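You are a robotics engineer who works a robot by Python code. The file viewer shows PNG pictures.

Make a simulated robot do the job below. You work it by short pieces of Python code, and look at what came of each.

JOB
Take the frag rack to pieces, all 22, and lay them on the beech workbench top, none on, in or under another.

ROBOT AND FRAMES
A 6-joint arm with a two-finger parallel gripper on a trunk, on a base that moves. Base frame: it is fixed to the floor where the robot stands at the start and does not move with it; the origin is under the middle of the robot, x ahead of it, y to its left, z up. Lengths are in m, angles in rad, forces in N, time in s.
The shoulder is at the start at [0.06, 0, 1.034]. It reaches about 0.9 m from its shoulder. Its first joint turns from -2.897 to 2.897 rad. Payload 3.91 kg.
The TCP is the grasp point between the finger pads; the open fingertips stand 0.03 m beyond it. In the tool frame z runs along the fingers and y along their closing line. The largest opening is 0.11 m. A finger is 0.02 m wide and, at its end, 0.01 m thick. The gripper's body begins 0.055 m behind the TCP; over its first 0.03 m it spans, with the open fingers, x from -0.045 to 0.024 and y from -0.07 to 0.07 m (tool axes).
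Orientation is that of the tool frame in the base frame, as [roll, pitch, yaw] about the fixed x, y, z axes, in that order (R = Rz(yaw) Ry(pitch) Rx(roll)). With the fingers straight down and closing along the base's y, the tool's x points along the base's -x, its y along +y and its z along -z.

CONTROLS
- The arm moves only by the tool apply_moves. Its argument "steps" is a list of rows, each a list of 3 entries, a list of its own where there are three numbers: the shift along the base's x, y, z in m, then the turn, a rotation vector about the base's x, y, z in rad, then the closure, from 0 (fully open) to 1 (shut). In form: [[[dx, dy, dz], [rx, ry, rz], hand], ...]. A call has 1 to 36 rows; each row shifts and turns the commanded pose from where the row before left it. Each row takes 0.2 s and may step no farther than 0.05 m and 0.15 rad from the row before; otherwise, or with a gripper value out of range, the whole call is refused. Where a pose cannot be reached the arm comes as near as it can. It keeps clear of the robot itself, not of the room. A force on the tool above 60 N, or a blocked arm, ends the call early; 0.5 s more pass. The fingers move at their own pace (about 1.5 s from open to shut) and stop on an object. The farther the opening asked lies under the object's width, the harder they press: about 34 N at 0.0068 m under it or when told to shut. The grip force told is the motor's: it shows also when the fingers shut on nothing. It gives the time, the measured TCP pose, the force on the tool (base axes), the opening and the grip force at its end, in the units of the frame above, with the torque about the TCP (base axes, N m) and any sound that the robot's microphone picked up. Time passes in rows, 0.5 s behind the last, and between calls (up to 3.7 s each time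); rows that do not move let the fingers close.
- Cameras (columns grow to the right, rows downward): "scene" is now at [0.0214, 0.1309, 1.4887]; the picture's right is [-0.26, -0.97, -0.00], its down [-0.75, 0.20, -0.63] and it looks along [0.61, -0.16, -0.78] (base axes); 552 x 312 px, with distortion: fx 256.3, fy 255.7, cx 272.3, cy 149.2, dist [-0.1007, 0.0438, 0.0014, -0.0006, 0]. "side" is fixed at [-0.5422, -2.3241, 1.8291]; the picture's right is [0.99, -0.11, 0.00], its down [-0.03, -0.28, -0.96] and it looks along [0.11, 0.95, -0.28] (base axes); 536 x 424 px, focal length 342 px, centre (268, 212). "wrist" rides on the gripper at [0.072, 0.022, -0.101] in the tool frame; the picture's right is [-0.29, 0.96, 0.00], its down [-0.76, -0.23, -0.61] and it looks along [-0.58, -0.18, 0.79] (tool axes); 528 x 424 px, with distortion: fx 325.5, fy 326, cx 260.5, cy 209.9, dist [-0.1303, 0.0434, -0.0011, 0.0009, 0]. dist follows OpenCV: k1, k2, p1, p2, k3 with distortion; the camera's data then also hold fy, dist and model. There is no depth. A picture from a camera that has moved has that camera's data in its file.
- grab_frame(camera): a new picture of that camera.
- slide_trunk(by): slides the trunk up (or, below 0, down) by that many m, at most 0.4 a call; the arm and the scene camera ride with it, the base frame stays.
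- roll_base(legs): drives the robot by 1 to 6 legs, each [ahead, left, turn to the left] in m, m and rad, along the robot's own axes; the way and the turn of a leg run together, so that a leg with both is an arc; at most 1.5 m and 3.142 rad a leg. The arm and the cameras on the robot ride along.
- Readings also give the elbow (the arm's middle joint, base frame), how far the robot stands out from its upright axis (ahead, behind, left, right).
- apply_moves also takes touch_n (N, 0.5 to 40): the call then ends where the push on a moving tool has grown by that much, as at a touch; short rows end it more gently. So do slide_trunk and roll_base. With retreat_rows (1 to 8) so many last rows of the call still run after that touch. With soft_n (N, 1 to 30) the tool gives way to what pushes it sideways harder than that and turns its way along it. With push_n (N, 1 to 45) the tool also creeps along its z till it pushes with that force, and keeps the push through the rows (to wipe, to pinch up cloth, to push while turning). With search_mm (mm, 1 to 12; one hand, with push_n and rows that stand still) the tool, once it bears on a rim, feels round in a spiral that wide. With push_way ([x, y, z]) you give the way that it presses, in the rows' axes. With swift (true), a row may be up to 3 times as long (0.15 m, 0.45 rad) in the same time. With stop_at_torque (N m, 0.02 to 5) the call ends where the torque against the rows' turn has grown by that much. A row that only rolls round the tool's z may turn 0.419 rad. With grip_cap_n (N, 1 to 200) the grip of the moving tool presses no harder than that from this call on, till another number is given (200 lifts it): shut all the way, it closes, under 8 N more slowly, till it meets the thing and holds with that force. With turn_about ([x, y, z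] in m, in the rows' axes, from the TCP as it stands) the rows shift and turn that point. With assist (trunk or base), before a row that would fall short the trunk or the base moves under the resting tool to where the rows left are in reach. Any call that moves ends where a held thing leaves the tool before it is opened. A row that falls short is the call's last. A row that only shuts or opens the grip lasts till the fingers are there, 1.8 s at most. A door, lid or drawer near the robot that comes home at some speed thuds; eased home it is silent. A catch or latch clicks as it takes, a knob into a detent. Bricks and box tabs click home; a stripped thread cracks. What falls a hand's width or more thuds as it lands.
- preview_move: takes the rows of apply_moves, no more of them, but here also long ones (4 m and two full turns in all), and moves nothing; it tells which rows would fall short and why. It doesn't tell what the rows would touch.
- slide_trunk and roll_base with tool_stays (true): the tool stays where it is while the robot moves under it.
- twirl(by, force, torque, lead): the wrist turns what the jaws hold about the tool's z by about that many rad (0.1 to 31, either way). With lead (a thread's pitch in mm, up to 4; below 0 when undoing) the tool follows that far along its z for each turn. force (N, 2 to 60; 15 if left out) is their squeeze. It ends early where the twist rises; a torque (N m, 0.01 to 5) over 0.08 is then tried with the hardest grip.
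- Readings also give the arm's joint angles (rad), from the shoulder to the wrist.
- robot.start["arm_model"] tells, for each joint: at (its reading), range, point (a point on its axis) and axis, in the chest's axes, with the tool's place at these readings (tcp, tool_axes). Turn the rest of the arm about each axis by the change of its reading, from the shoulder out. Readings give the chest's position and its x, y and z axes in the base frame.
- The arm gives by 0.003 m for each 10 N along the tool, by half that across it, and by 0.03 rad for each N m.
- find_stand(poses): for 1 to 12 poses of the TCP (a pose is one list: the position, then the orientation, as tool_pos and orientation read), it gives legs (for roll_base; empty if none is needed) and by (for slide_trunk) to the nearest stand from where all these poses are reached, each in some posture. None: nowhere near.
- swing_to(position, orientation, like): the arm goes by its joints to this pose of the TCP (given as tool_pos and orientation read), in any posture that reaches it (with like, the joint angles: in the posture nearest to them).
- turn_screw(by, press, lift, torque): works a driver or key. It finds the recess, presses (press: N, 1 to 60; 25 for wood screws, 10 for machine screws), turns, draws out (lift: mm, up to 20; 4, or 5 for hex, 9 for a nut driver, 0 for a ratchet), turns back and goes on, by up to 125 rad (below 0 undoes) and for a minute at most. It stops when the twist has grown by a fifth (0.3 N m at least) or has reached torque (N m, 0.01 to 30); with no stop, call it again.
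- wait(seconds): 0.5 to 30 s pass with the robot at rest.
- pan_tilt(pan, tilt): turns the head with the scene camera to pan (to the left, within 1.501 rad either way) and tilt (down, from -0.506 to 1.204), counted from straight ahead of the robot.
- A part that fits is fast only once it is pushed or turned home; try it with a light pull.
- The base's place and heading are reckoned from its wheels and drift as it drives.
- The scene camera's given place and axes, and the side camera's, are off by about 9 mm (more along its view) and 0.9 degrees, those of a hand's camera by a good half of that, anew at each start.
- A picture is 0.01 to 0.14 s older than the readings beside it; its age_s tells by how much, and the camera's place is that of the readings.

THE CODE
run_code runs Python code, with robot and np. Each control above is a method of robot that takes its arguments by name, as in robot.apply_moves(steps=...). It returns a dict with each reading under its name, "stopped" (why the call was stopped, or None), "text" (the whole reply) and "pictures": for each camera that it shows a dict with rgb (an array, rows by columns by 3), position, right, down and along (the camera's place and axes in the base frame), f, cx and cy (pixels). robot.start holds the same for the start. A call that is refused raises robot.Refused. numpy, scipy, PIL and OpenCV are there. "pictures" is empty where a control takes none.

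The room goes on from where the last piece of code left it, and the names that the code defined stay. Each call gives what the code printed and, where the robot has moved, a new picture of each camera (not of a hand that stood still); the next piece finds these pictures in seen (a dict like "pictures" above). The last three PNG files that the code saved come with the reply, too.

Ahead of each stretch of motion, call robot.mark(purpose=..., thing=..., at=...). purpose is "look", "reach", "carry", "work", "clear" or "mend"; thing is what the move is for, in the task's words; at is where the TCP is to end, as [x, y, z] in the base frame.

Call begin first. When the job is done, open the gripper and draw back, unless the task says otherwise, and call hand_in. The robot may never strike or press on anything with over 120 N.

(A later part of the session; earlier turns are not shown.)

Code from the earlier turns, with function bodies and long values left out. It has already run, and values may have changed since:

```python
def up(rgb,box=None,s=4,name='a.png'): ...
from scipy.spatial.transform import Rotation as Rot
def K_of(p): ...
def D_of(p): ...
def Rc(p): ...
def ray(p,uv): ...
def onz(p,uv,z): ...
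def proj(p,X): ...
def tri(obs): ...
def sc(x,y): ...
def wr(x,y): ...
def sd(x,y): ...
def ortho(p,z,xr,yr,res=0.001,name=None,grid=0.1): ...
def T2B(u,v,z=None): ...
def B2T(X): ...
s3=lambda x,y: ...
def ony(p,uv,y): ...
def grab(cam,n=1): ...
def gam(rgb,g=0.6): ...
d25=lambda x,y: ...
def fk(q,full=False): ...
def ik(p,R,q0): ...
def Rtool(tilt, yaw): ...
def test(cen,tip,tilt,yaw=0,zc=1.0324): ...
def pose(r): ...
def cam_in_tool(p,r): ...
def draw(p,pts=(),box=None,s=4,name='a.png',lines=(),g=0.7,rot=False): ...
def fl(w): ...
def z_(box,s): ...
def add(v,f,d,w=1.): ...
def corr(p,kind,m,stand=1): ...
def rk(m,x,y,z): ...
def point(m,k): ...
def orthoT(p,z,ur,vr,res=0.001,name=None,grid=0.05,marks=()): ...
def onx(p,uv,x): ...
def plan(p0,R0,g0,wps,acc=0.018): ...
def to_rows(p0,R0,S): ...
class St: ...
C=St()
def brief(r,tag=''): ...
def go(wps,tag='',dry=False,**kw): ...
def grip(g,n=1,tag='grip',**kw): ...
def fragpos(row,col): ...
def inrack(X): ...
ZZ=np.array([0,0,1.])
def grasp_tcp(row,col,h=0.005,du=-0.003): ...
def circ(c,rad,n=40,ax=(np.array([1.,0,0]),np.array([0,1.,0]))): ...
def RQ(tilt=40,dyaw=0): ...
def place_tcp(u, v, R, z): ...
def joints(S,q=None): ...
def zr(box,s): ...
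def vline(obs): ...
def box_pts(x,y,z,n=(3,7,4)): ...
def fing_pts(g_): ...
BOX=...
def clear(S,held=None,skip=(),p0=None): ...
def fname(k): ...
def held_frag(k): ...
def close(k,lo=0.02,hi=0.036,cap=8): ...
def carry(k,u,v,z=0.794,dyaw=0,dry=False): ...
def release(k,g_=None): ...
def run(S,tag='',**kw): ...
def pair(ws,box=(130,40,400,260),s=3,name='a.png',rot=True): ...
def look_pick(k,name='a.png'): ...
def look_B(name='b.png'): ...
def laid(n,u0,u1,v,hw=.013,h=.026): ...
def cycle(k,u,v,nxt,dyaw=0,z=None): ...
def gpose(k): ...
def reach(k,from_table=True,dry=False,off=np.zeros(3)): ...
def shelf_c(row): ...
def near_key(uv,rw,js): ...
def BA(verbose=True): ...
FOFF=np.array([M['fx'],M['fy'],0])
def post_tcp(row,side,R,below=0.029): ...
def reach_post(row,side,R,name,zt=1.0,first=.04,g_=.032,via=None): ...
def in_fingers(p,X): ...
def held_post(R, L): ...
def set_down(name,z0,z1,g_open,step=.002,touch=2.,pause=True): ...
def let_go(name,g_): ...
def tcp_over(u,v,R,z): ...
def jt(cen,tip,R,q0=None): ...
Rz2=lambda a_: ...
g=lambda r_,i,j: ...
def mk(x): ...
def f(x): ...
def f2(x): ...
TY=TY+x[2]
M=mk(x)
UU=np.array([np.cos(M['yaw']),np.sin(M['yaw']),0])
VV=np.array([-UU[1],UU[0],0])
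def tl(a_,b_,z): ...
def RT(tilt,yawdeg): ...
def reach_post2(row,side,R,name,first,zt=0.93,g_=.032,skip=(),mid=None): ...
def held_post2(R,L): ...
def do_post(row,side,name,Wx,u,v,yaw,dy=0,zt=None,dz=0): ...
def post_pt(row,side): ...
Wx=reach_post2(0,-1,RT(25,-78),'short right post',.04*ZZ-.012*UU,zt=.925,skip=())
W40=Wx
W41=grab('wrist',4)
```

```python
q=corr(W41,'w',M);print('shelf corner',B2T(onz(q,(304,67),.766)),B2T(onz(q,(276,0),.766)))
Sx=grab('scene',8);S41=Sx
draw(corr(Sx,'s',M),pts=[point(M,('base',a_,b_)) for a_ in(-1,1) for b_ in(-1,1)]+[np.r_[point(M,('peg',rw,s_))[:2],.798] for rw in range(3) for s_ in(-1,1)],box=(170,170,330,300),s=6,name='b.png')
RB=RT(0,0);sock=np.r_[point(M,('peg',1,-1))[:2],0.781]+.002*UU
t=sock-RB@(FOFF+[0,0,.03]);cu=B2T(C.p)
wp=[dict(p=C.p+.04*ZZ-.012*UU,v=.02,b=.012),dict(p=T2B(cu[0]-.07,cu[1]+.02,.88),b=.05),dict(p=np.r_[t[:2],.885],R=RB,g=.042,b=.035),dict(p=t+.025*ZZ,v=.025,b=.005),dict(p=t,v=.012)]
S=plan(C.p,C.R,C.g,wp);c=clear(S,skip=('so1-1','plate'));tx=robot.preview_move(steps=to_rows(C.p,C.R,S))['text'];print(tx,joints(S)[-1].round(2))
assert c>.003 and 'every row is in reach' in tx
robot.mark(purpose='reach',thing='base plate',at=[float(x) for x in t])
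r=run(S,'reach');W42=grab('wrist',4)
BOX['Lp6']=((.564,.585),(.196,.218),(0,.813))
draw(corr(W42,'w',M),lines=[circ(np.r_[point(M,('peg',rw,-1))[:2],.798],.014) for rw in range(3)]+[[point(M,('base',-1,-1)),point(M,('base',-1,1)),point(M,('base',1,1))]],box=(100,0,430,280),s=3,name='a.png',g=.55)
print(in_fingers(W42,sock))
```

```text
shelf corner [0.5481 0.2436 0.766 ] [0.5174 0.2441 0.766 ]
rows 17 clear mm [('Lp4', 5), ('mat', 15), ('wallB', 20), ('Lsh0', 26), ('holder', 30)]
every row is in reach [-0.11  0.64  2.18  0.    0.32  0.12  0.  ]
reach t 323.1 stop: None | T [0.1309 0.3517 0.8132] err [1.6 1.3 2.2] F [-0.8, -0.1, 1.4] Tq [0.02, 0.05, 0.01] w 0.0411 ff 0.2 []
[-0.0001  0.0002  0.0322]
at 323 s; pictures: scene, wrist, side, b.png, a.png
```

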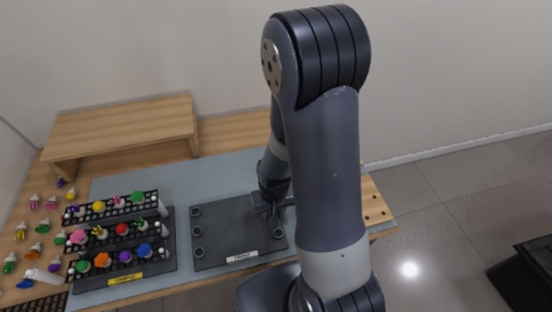

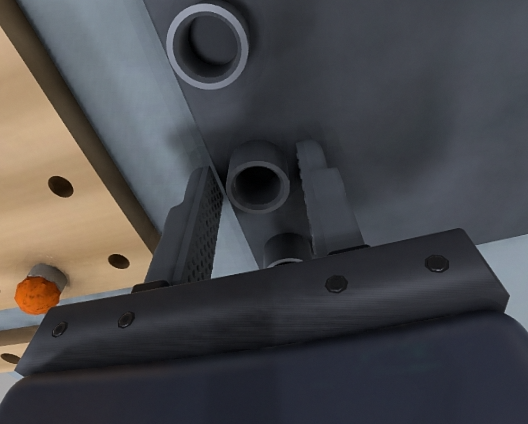

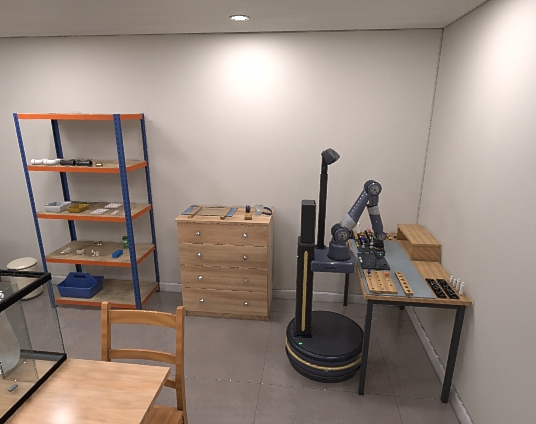

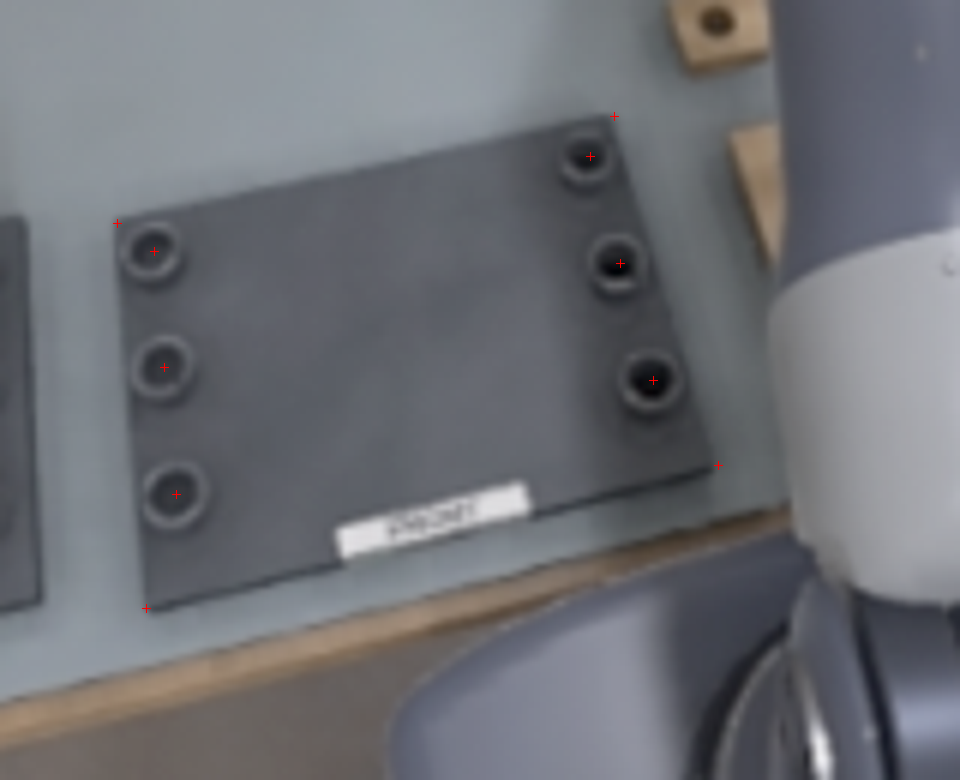

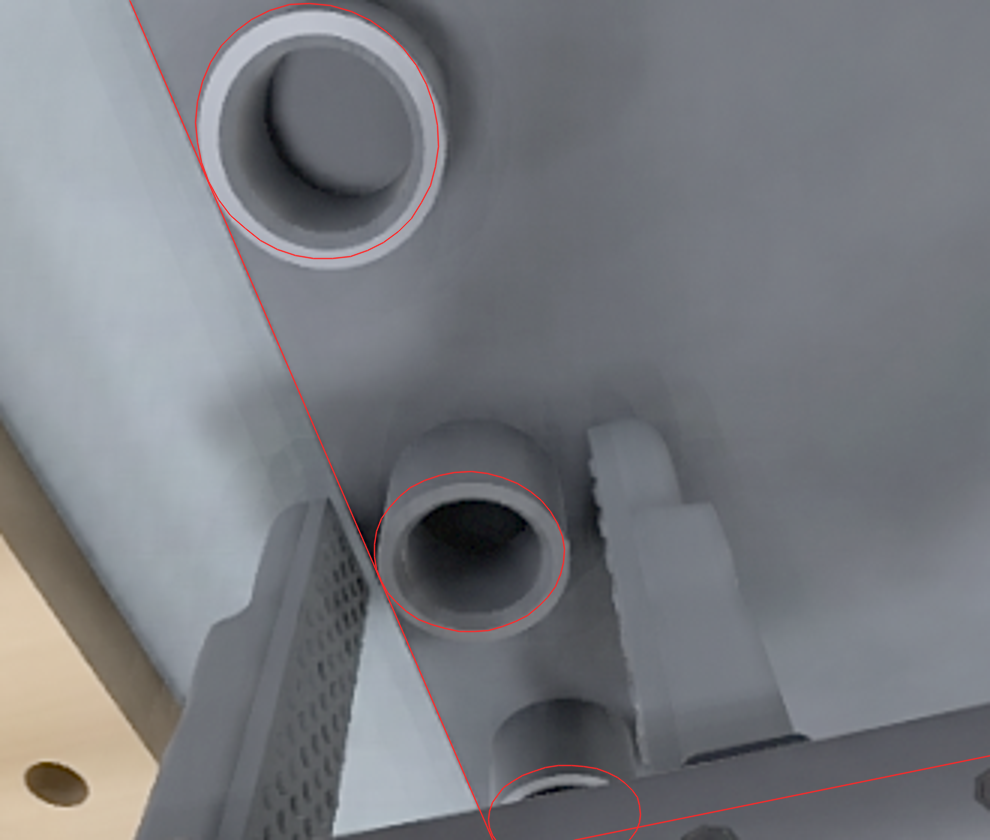

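```python
p=C.p-.0025*ZZ+.0003*VV
r=run([(p,C.R,.036),(p,C.R,0.)],'close',grip_cap_n=200)
W43=grab('wrist',3);ZG=r['tool_pos'][2]
assert .022<r['grip_width']<.031
robot.mark(purpose='carry',thing='base plate',at=[float(x) for x in T2B(.512,.293,ZG-.009)])
r=run([(C.p+ZZ*z,C.R,0.) for z in(.001,.003,.005,.0075,.010,.012,.012,.012)],'lift',touch_n=20)
W44=grab('wrist',3);pair([W43,W44],box=(100,0,528,280),s=1.8,rot=False)
up(gam(grab('side',8)['rgb']),(345,225,405,285),12,'c.png');print(r['orientation'],Rot.from_matrix(pose(r)[1]@C.R.T).as_rotvec())
```

```text
close t 323.7 stop: None | T [0.1297 0.3524 0.8126] err [0.2 1.7 3.7] F [-1.1, 4.1, 7.3] Tq [-0.22, 0.01, -0.04] w 0.0279 ff 33.8 []
lift t 325.5 stop: None | T [0.1294 0.3521 0.8191] err [-0.2  1.5 -1.8] F [-0.2, 1.4, -12.1] Tq [-0.47, 0.15, 0.01] w 0.028 ff 34.1 ['mean force: [-0.13, 1.74, -12.78]']
[-3.124, -0.003, 2.9] [-0.0164  0.0071  0.0023]
at 326 s; pictures: scene, wrist, side, a.png, c.png
```

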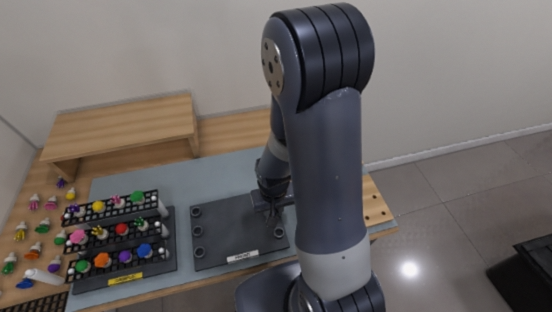

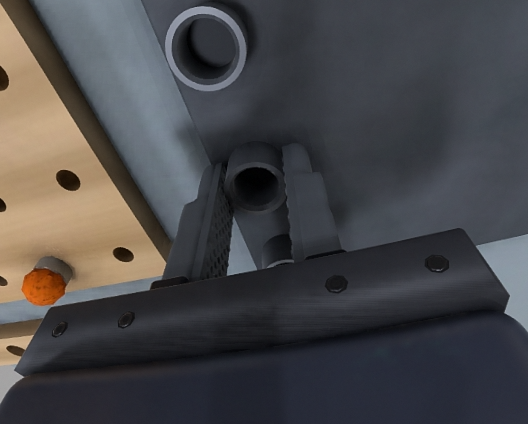

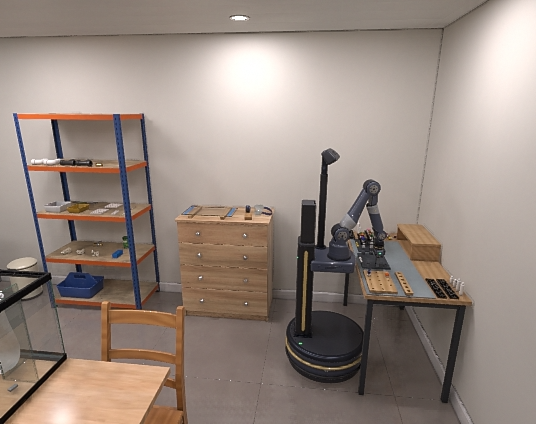

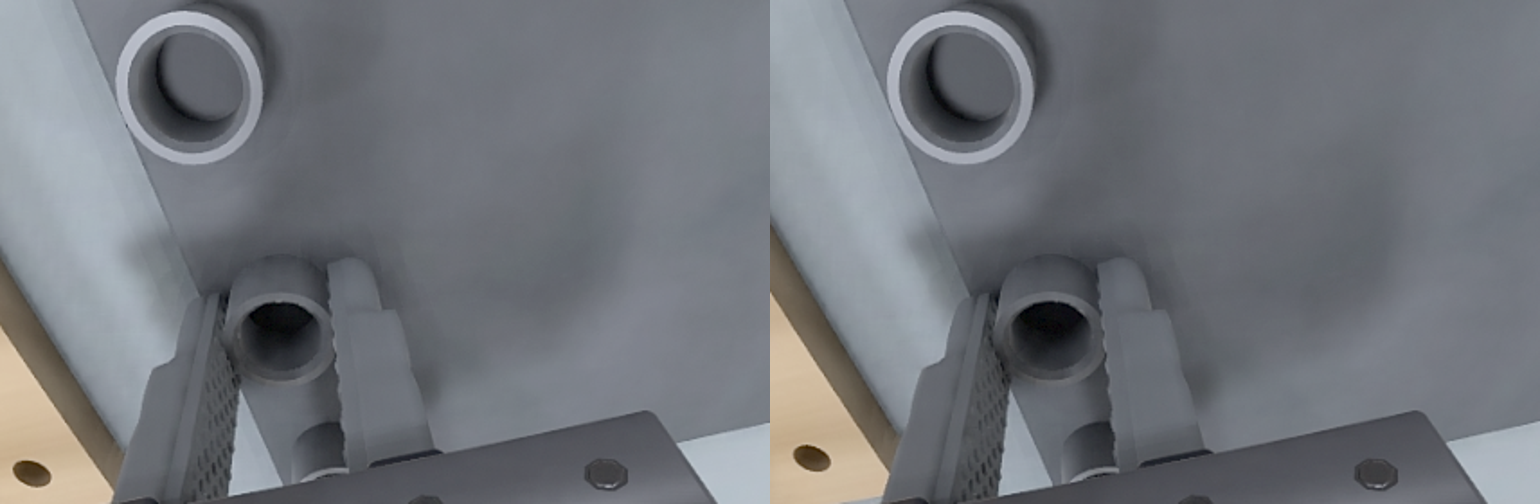

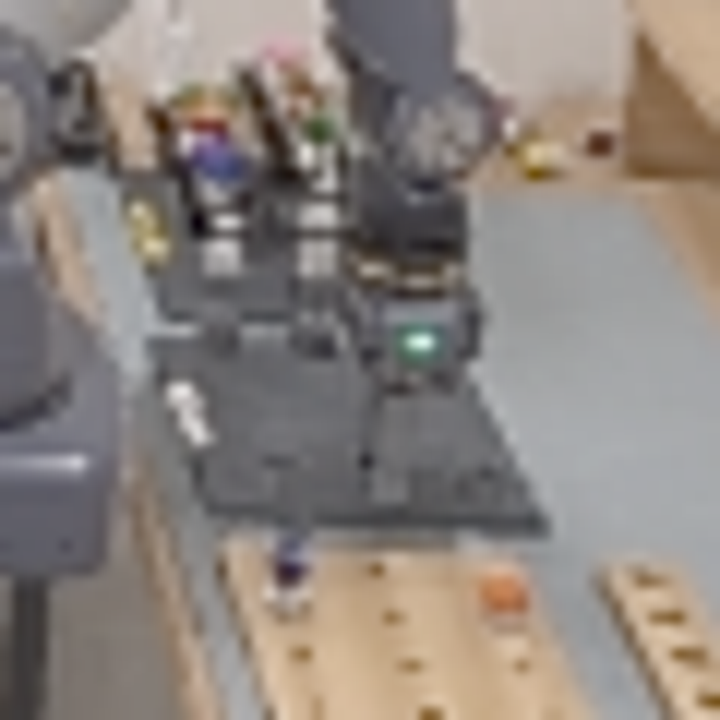

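```python
S45=grab('scene',10);qs=corr(S45,'s',M)
orthoT(corr(S41,'s',M),0.765,(0.18,0.47),(0.2,0.62),0.0004,'a.png',grid=.02)
orthoT(corr(W42,'w',M),0.766,(0.0,0.30),(0.2,0.42),0.0004,'b.png',grid=.02)
orthoT(corr(W40,'w',M),0.766,(0.0,0.32),(0.18,0.42),0.0004,'c.png',grid=.02)
```

```text
at 326 s; pictures: a.png, b.png, c.png
```

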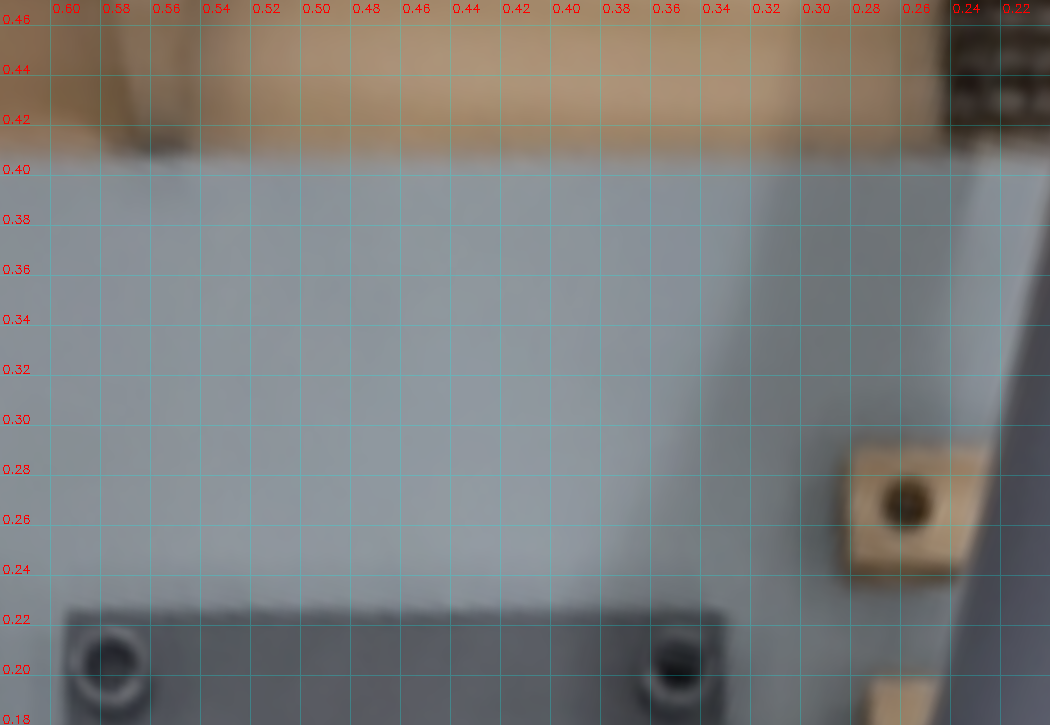

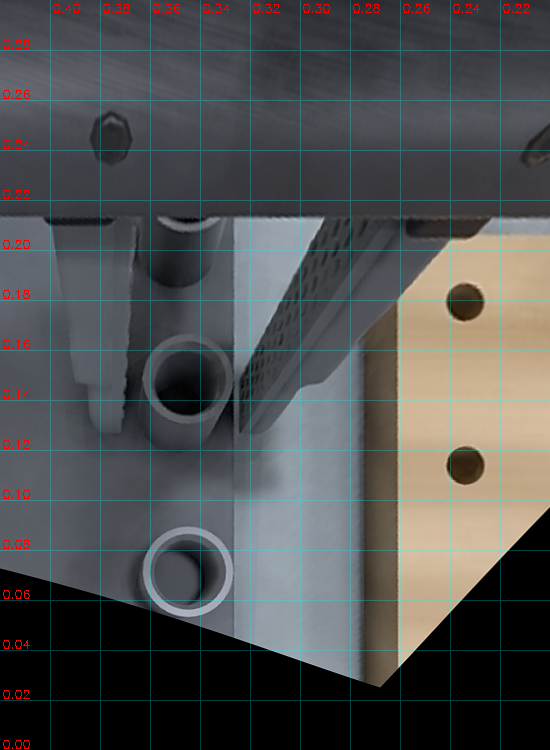

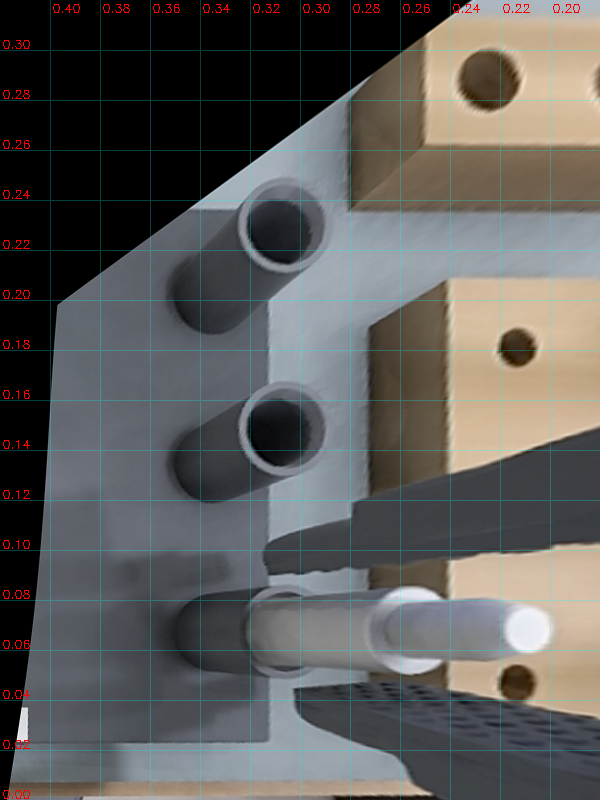

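```python
from scipy.interpolate import PchipInterpolator as PI
KU=[0.122,0.20,0.26,0.39,0.45,0.485,0.512];KV=[0.460,0.448,0.436,0.410,0.4025,0.400,0.399];KP=[0,-8,-10.5,-10,-4,0,0]
fv,fp=PI(KU,KV),PI(KU,KP)
def rect(u,v,ps,n=30):
    c=[(-.095,-.13),(.095,-.13),(.095,.13),(-.095,.13),(-.095,-.13)]
    P_=np.concatenate([np.linspace(c[i],c[i+1],n) for i in range(4)]);return P_@Rz2(np.radians(ps)).T+[u,v]
OB={'holder':((.025,.19),(0,.275)),'strip':((.236,.281),(0,.284)),'leg':((.413,.61),(.545,.57)),'shelves':((.423,.548),(0,.244)),'sample':((.044,.234),(.634,.9)),'wall':((.615,1),(0,1))}
def pclear(u,v,ps):
    X=rect(u,v,ps,200);o={}
    for k,b_ in OB.items():
        b_=np.array(b_);o[k]=int(1000*np.linalg.norm(np.maximum(0,np.maximum(b_[:,0]-X,X-b_[:,1])),axis=1).min())
    return o
for u in np.arange(.122,.515,.03): print(round(u,3),round(float(fv(u)),3),round(float(fp(u)),1),pclear(u,fv(u),fp(u)))
print(B2T(point(M,('base',-1,-1))),B2T(point(M,('base',1,1))),np.degrees(M['yaw']-TY))
def push_pose(u,v,ps,zt,tilt):
    R=Rtool(np.radians(tilt),TY+np.radians(ps))
    f=np.array([u,v])+Rz2(np.radians(ps))@[-.095-.011*np.tan(np.radians(-tilt)),0]
    return T2B(*f,zt)-R@np.array([FOFF[0]-.01,FOFF[1],.03]),R
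for u,tl_ in [(.116,-20),(.16,-12),(.2,-5),(.24,0),(.512,0)]:
    p,R=push_pose(u,fv(max(u,.122)),fp(max(u,.122)),.77,tl_);print(u,B2T(p),joints([(p,R,.11)])[0].round(2))
```

```text
0.122 0.46 0.0 {'holder': 54, 'strip': 49, 'leg': 195, 'shelves': 223, 'sample': 43, 'wall': 398}
0.152 0.456 -3.8 {'holder': 47, 'strip': 35, 'leg': 157, 'shelves': 199, 'sample': 42, 'wall': 359}
0.182 0.451 -6.7 {'holder': 43, 'strip': 26, 'leg': 121, 'shelves': 175, 'sample': 42, 'wall': 323}
0.212 0.446 -8.7 {'holder': 42, 'strip': 19, 'leg': 87, 'shelves': 148, 'sample': 45, 'wall': 289}
0.242 0.44 -10.2 {'holder': 41, 'strip': 16, 'leg': 54, 'shelves': 121, 'sample': 49, 'wall': 256}
0.272 0.434 -10.5 {'holder': 40, 'strip': 15, 'leg': 23, 'shelves': 92, 'sample': 55, 'wall': 225}
0.302 0.427 -10.5 {'holder': 39, 'strip': 14, 'leg': 6, 'shelves': 63, 'sample': 61, 'wall': 195}
0.332 0.421 -10.4 {'holder': 43, 'strip': 13, 'leg': 6, 'shelves': 38, 'sample': 73, 'wall': 166}
0.362 0.415 -10.2 {'holder': 62, 'strip': 13, 'leg': 7, 'shelves': 25, 'sample': 94, 'wall': 136}
0.392 0.41 -10.0 {'holder': 88, 'strip': 13, 'leg': 6, 'shelves': 21, 'sample': 118, 'wall': 106}
0.422 0.406 -7.5 {'holder': 121, 'strip': 30, 'leg': 7, 'shelves': 20, 'sample': 140, 'wall': 81}
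0.452 0.402 -3.8 {'holder': 158, 'strip': 67, 'leg': 9, 'shelves': 22, 'sample': 162, 'wall': 59}
0.482 0.4 -0.1 {'holder': 196, 'strip': 105, 'leg': 14, 'shelves': 26, 'sample': 184, 'wall': 37}
0.512 0.399 0.0 {'holder': 227, 'strip': 136, 'leg': 16, 'shelves': 25, 'sample': 210, 'wall': 8}
[0.0265 0.3304 0.7779] [0.2162 0.5897 0.7779] 0.02866138839759762
0.116 [0.0194 0.4587 0.801 ] [-0.54  0.72  2.17  0.34  0.57  0.24  0.  ]
0.16 [0.061  0.4614 0.8011] [-0.51  0.7   2.14  0.26  0.48  0.37  0.  ]
0.2 [0.0992 0.4609 0.8006] [-0.49  0.7   2.11  0.13  0.41  0.52  0.  ]
0.24 [0.138 0.457 0.8  ] [-0.45  0.72  2.05  0.    0.38  0.64  0.  ]
0.512 [0.4087 0.3977 0.8   ] [-0.13  1.08  1.14  0.    0.92  0.15  0.  ]
at 326 s; pictures: none, as the robot has not moved
```

```python
KV=[0.460,0.447,0.4335,0.407,0.401,0.399,0.398];fv=PI(KU,KV)
r=run([(C.p-ZZ*z,C.R,0.) for z in(.003,.006,.0085,.0095)],'lower')
robot.mark(purpose='clear',thing='base plate',at=[float(x) for x in C.p+.035*ZZ])
r=run([(C.p,C.R,.036),(C.p,C.R,.042)],'open')
Wa=grab('wrist',3)
ps0,R0_=push_pose(.116,.461,0,.769,-20)
wp=[dict(p=C.p+.032*ZZ,v=.02,b=.012),dict(p=ps0+.05*ZZ-.004*UU,R=R0_,g=.11,b=.02,v=.03),dict(p=ps0+.009*ZZ,v=.02)]
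S=plan(C.p,C.R,C.g,wp);c=clear(S,skip=('so1-1','mat'));tx=robot.preview_move(steps=to_rows(C.p,C.R,S))['text'];print(tx)
assert c>.002 and 'every row is in reach' in tx
robot.mark(purpose='reach',thing='base plate',at=[float(x) for x in ps0])
r=run(S,'reach')
Wb=grab('wrist',3)
draw(corr(Wb,'w',M),lines=[[point(M,('base',-1,-1))+(point(M,('base',1,-1))-point(M,('base',-1,-1)))*a_ for a_ in np.linspace(0,1,30)]],s=2.5,name='a.png',g=.55)
```

```text
lower t 326.6 stop: None | T [0.13   0.3512 0.8133] err [0.2 0.4 1.9] F [-1.4, -6.3, 7.5] Tq [-0.27, 0.12, -0.08] w 0.0279 ff 33.9 []
open t 328.8 stop: None | T [0.1301 0.3515 0.8136] err [0.4 0.7 2.2] F [-0.1, -0.7, -0.1] Tq [0.03, -0.03, 0.04] w 0.0419 ff 0.0 ['mean force: [-0.14, -0.29, 0.12]']
rows 10 clear mm [('plate', 7), ('so0-1', 18), ('so2-1', 32), ('so0+1', 35), ('holder', 40)]
every row is in reach
reach t 331.2 stop: None | T [0.0203 0.4572 0.8104] err [ 0.2 -2.7  1.4] F [-0.2, 0.2, 0.6] Tq [0.0, 0.0, 0.01] w 0.1099 ff 0.1 []
at 331 s; pictures: scene, wrist, side, a.png
```

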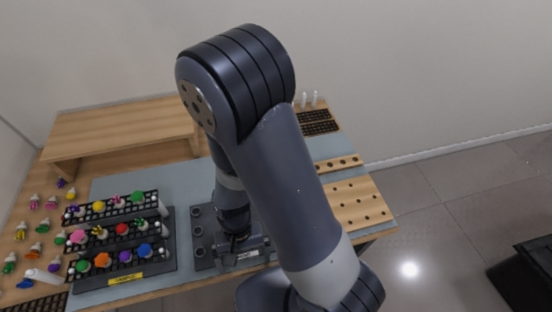

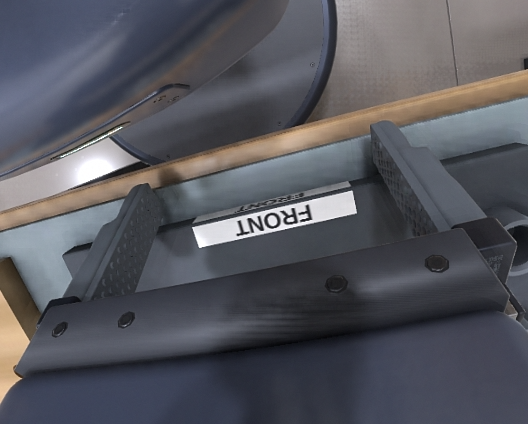

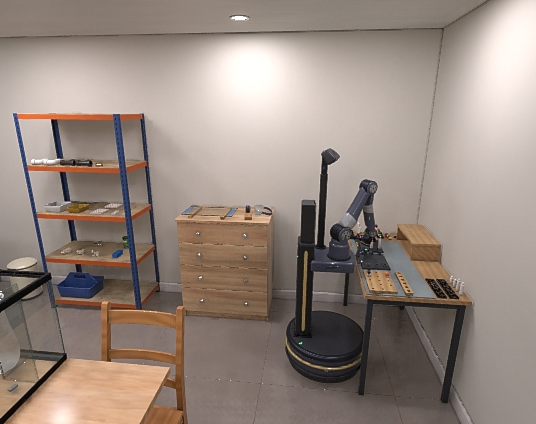

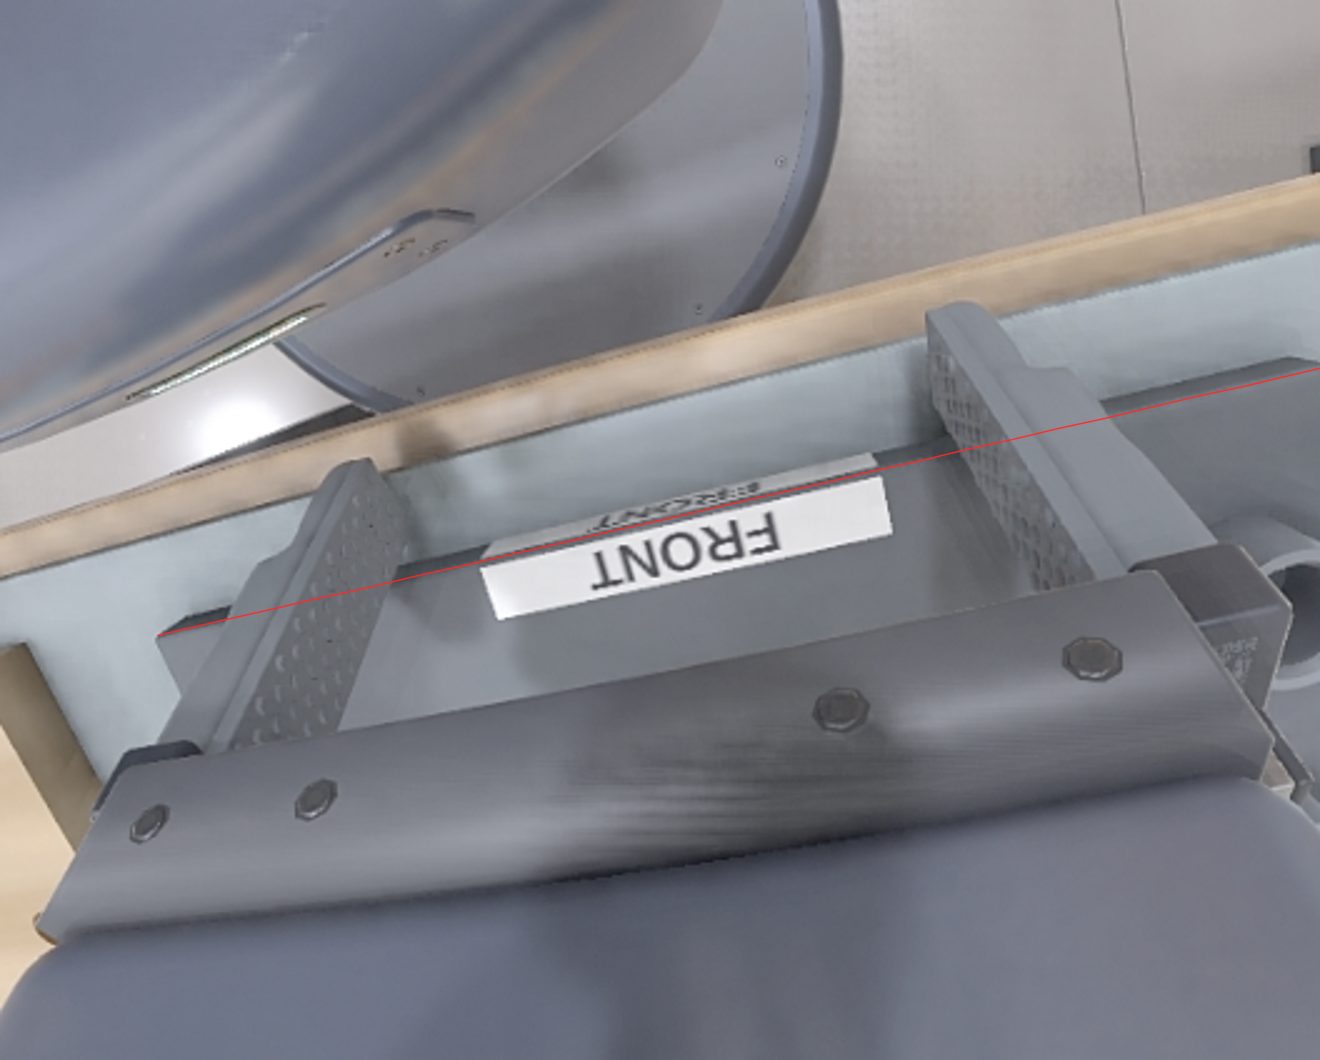

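```python
p0=C.p.copy()+.002*VV
S=[(p0-ZZ*z,C.R,.11) for z in np.arange(.002,.0201,.002)]
rows=to_rows(C.p,C.R,S)+[[[0,0,.003],[0,0,0],0.]]
r=robot.apply_moves(steps=rows,touch_n=3,retreat_rows=1);print(r['text']);C.r=r
t_,R_=pose(r);print(B2T(t_),B2T(t_+R_@np.array([FOFF[0]-.01,0,.03])))
Wb=grab('wrist',3);q=corr(Wb,'w',M);print('cam-derived tcp',B2T(np.array(Wb['position'])-C.R@[.072,.022,-.101]))
```

```text
t: 333.6
tool_pos: [0.3852, -0.1036, 0.8049]
orientation: [3.141, -0.347, 2.904]
ft_force: [-0.7, -0.1, 0.6]
ft_torque: [0.0, -0.01, -0.04]
grip_width: 0.1099
finger_force: 0.0
joint angles: [-0.55, 0.709, 0.0, 2.176, 0.342, 0.578, 0.244]
elbow: [0.399, -0.1376, 1.3273]
joints allow a turn about the tool's z of: [0.175, -0.524]
a touch in row 6; it went on from row 11
trunk travel left (down, up): [-0.474, 0.116]
robot x, y, heading: [0.138, -0.1942, -0.228]
stands out: [0.348, 0.296, 0.296, 0.296]
chest position: [0.1381, -0.1935, 1.0334]
chest axes: [[0.9745, -0.2244, -0.0004], [0.2244, 0.9745, -0.0009], [0.0006, 0.0008, 1.0]]
head pan, tilt: [-0.26, 0.892]
[0.0185 0.461  0.8049] [0.0162 0.461  0.7739]
cam-derived tcp [0.0172 0.4599 0.8028]
at 334 s; pictures: scene, wrist, side
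```

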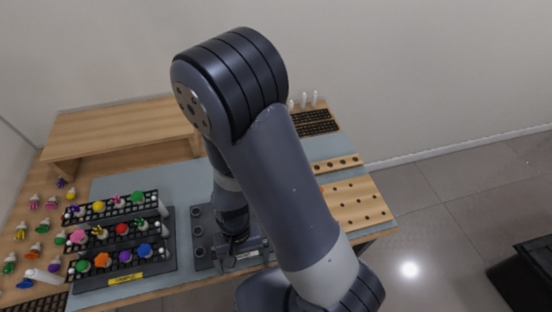

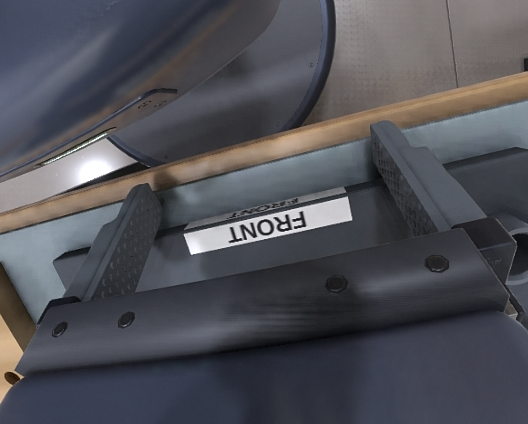

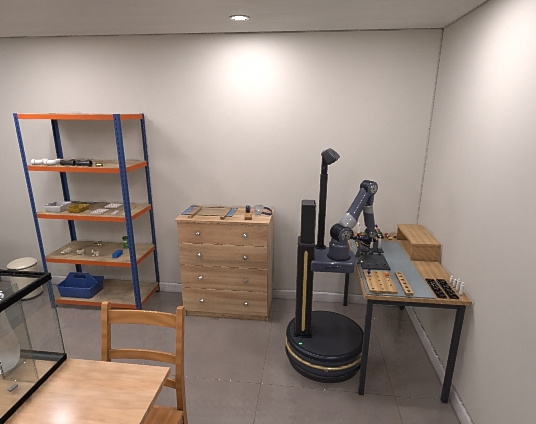

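```python
C.p=(t_+np.array(Wb['position'])-C.R@[.072,.022,-.101])/2;C.g=.11
VOFF=0.0015
def pp(u,zt=.773,dv=0,dps=0,du=0):
    uu=max(u,.122);tilt=float(np.interp(u,[.116,.125,.22],[-20,-19,0]));ps=float(fp(uu))+dps
    o=Rz2(np.radians(ps))@[du,VOFF]
    return push_pose(u+o[0],float(fv(uu))+o[1]+dv,ps,zt,tilt)
us=[.119,.123,.128,.135,.144,.155,.167,.179,.191,.203,.215,.227,.238,.247,.253,.256]
S=[(*pp(u),.11) for u in us]
print(B2T(C.p),B2T(S[0][0]));tx=robot.preview_move(steps=to_rows(C.p,C.R,S))['text'];print(tx)
assert 'every row is in reach' in tx
robot.mark(purpose='work',thing='base plate',at=[float(x) for x in pp(.511)[0]])
r=run(S,'push');print(Rot.from_matrix(pose(r)[1]@C.R.T).as_rotvec())
def plate_pts(u,v,ps,z=.778):
    return [T2B(*a_,z) for a_ in np.r_[rect(u,v,ps,12)]]
def look_plate(u,v,ps,z=.778):
    Wx=grab('wrist',3);Sx=grab('scene',8)
    so=[T2B(*(np.array([u,v])+Rz2(np.radians(ps))@[.0047+.06*i,s_*.1085]),z+.021) for i in(-1,0,1) for s_ in(-1,1)]
    draw(corr(Wx,'w',M),lines=[plate_pts(u,v,ps,z)[36:]],s=2,name='a.png',g=.55)
    draw(corr(Sx,'s',M),pts=so,lines=[plate_pts(u,v,ps,z)],box=(170,95,330,255),s=6,name='b.png');return Wx,Sx
W50,S50=look_plate(.256,fv(.256),fp(.256))
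```

```text
[0.0178 0.4605 0.8038] [0.0223 0.4602 0.8041]
every row is in reach
push t 337.1 stop: None | T [0.1502 0.4533 0.8033] err [-4.1  0.9  0.3] F [-8.4, 4.2, 2.3] Tq [0.12, 0.15, 0.08] w 0.1099 ff 0.0 []
[0.0008 0.0106 0.0087]
at 337 s; pictures: scene, wrist, side, a.png, b.png
```

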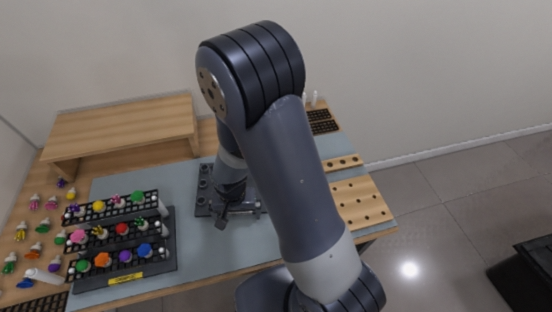

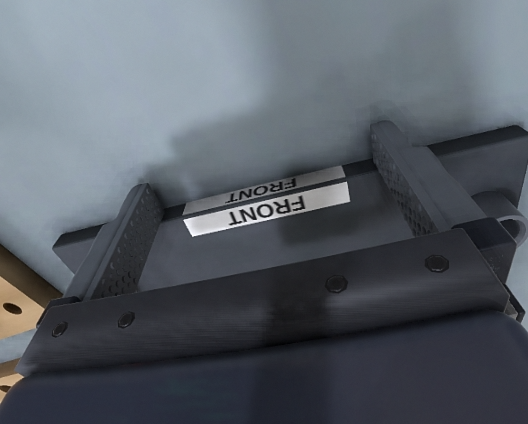

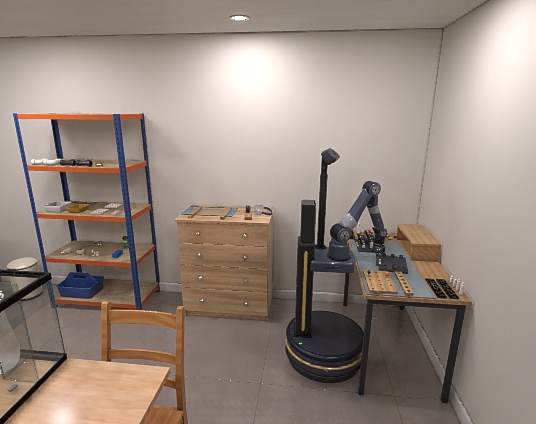

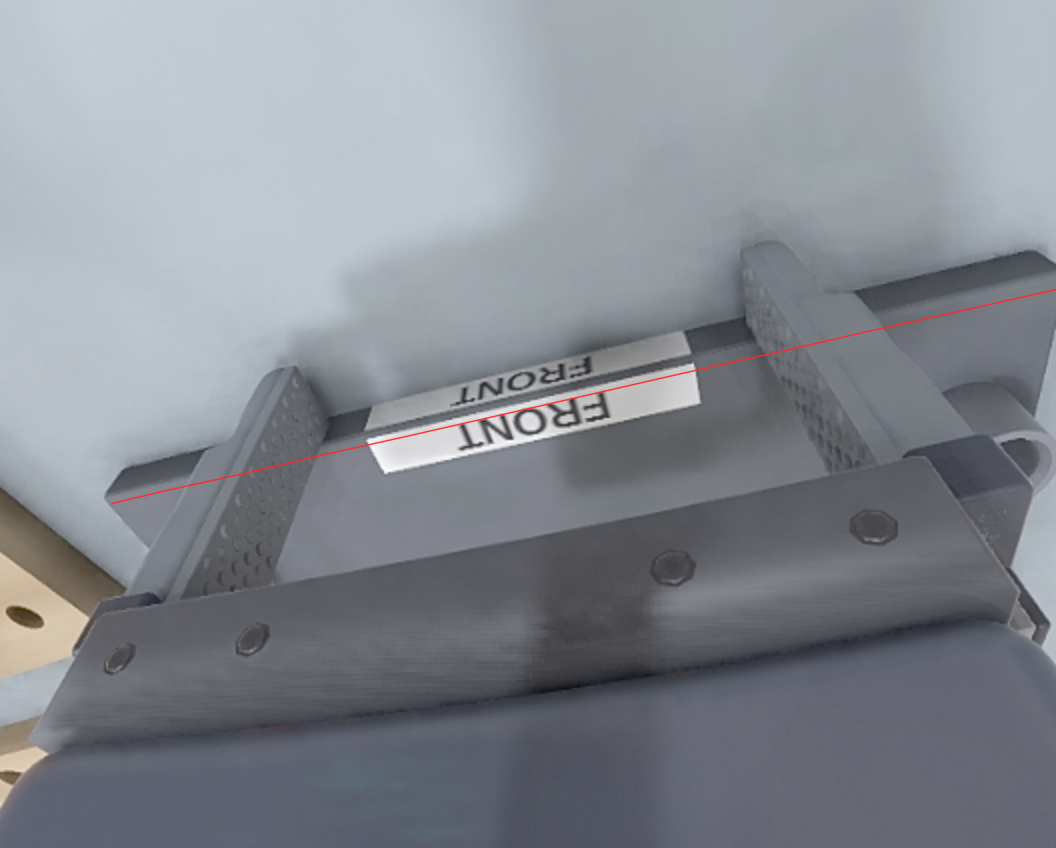

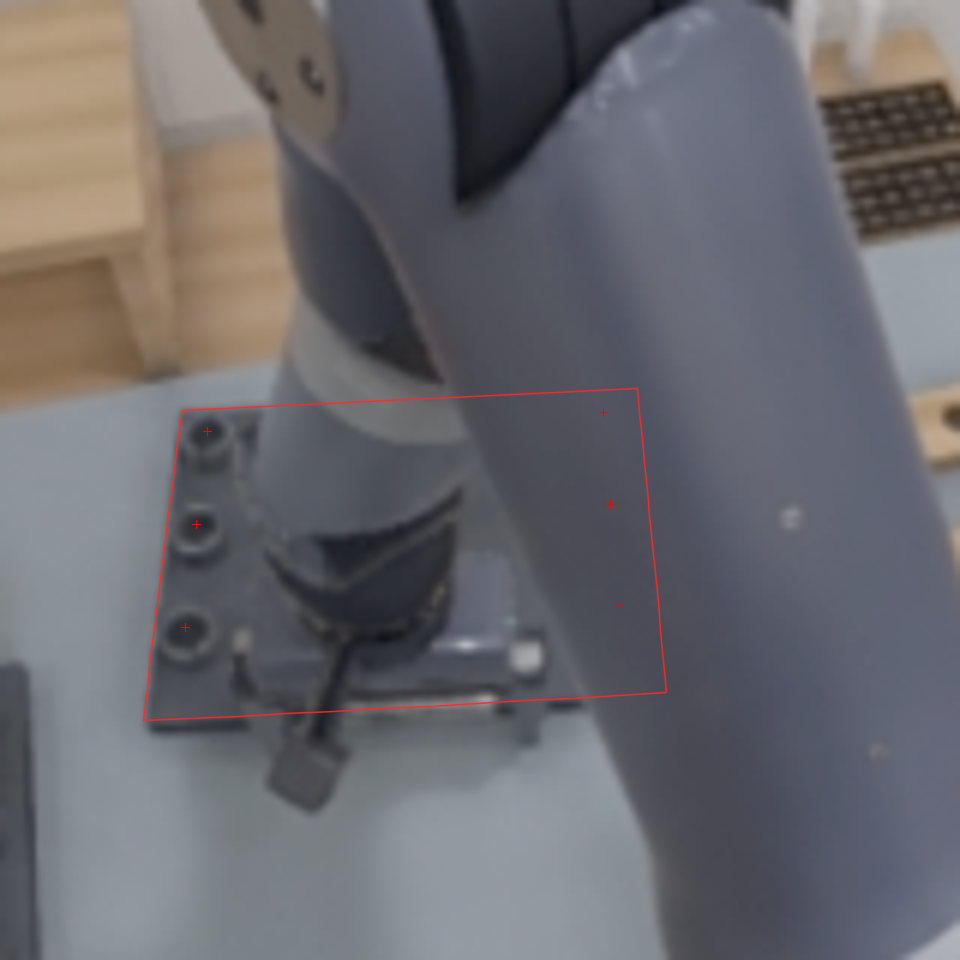

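```python
us=list(np.arange(.266,.467,.0125))
S=[(*pp(u,dv=-.001,dps=-.3*float(np.interp(u,[.39,.47],[1,0]))),.11) for u in us]
r=run(S,'push',touch_n=14);print(Rot.from_matrix(pose(r)[1]@C.R.T).as_rotvec(),us[-1])
W51,S51=look_plate(us[-1]-.004,fv(us[-1])-.001,fp(us[-1]),.775)
up(gam(grab('side',8)['rgb']),(385,235,455,305),11,'c.png')
```

```text
push t 339.7 stop: stopped in row 5: the force on the tool changed by as much as was asked; the commanded pose now lies on the row's line, as far along as the tool got | T [0.1975 0.4434 0.8028] err [-150.4   79.8   -0.2] F [0.3, 0.0, 0.1] Tq [0.01, -0.03, -0.04] w 0.1099 ff 0.0 []
[-0.0033  0.0044 -0.1514] 0.4660000000000002
at 340 s; pictures: scene, wrist, side, a.png, b.png, c.png
```

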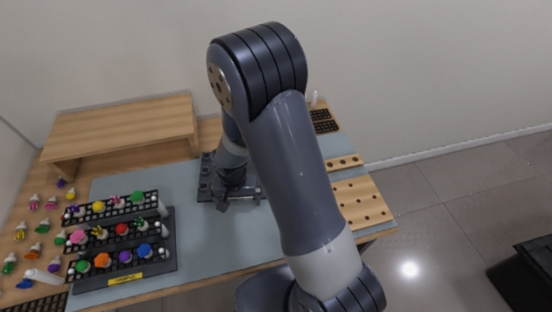

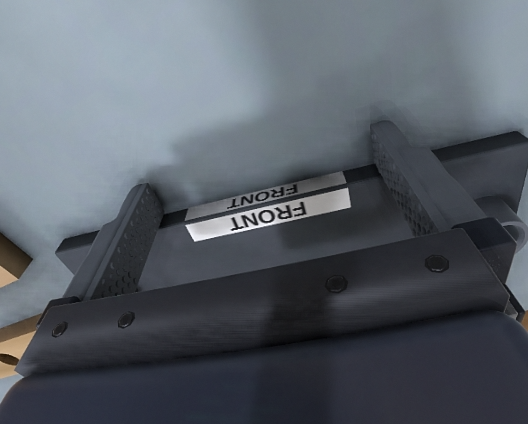

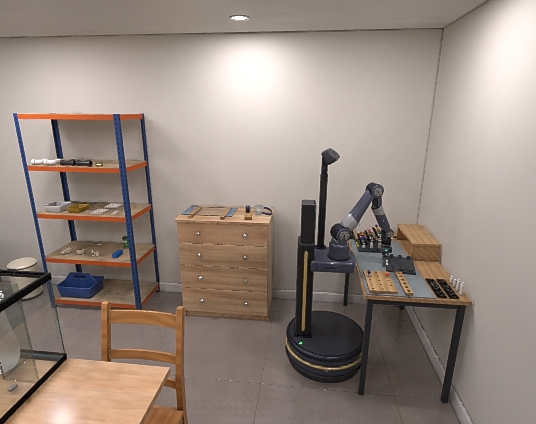

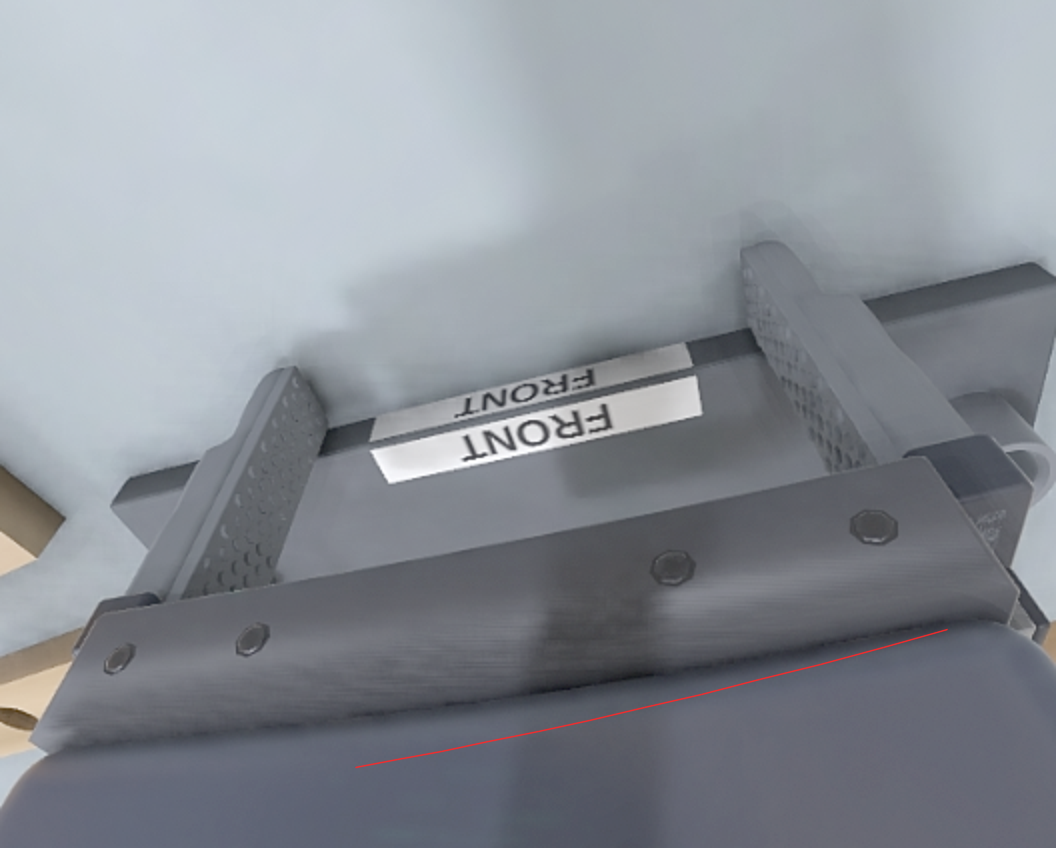

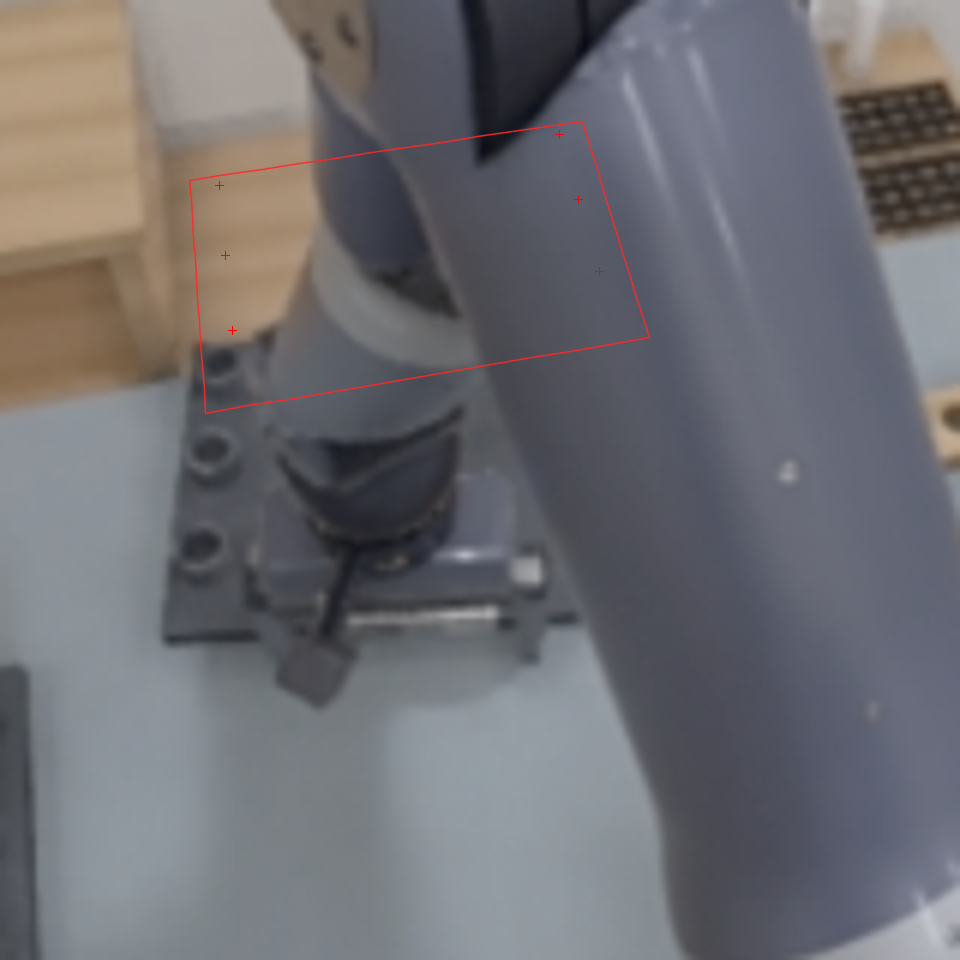

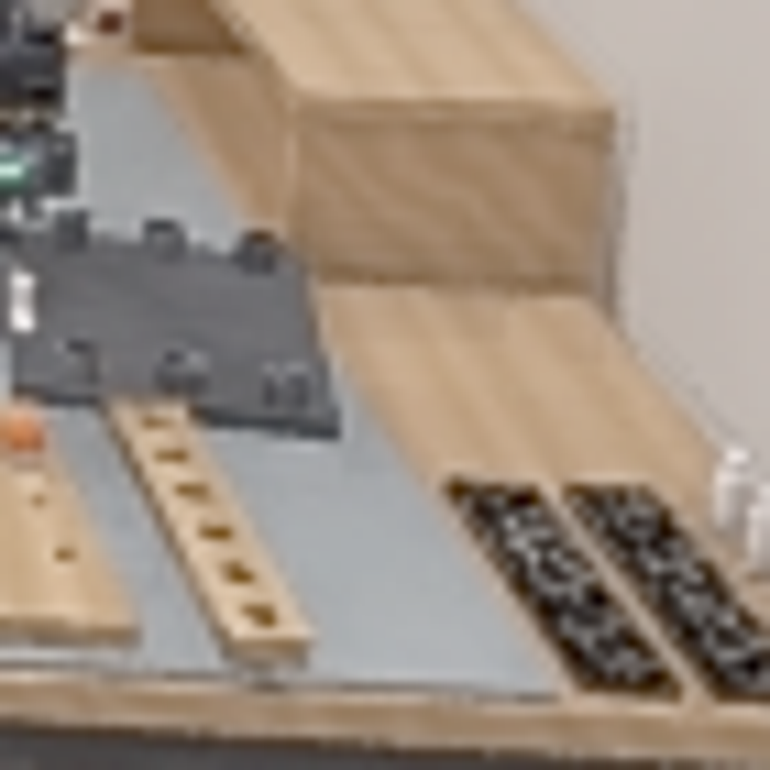

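```python
print(C.p, B2T(C.p), C.g)
print(C.r['text'])
```

```text
[ 0.5546 -0.164   0.8028] [0.1975 0.4434 0.8028] 0.11
t: 339.7
tool_pos: [0.5546, -0.164, 0.8028]
orientation: [-3.137, -0.003, 2.715]
ft_force: [0.3, 0.0, 0.1]
ft_torque: [0.01, -0.03, -0.04]
grip_width: 0.1099
finger_force: 0.0
joint angles: [-0.347, 0.757, 0.0, 1.894, -0.003, 0.494, 0.55]
elbow: [0.4226, -0.1816, 1.3207]
joints allow a turn about the tool's z of: [2.443, -3.491]
trunk travel left (down, up): [-0.474, 0.116]
robot x, y, heading: [0.1381, -0.1943, -0.228]
stands out: [0.455, 0.296, 0.296, 0.296]
chest position: [0.1381, -0.1929, 1.0332]
chest axes: [[0.9744, -0.2247, -0.0007], [0.2247, 0.9744, -0.0008], [0.0008, 0.0006, 1.0]]
head pan, tilt: [-0.26, 0.892]
stopped in row 5: the force on the tool changed by as much as was asked; the commanded pose now lies on the row's line, as far along as the tool got
at 340 s; pictures: none, as the robot has not moved
```

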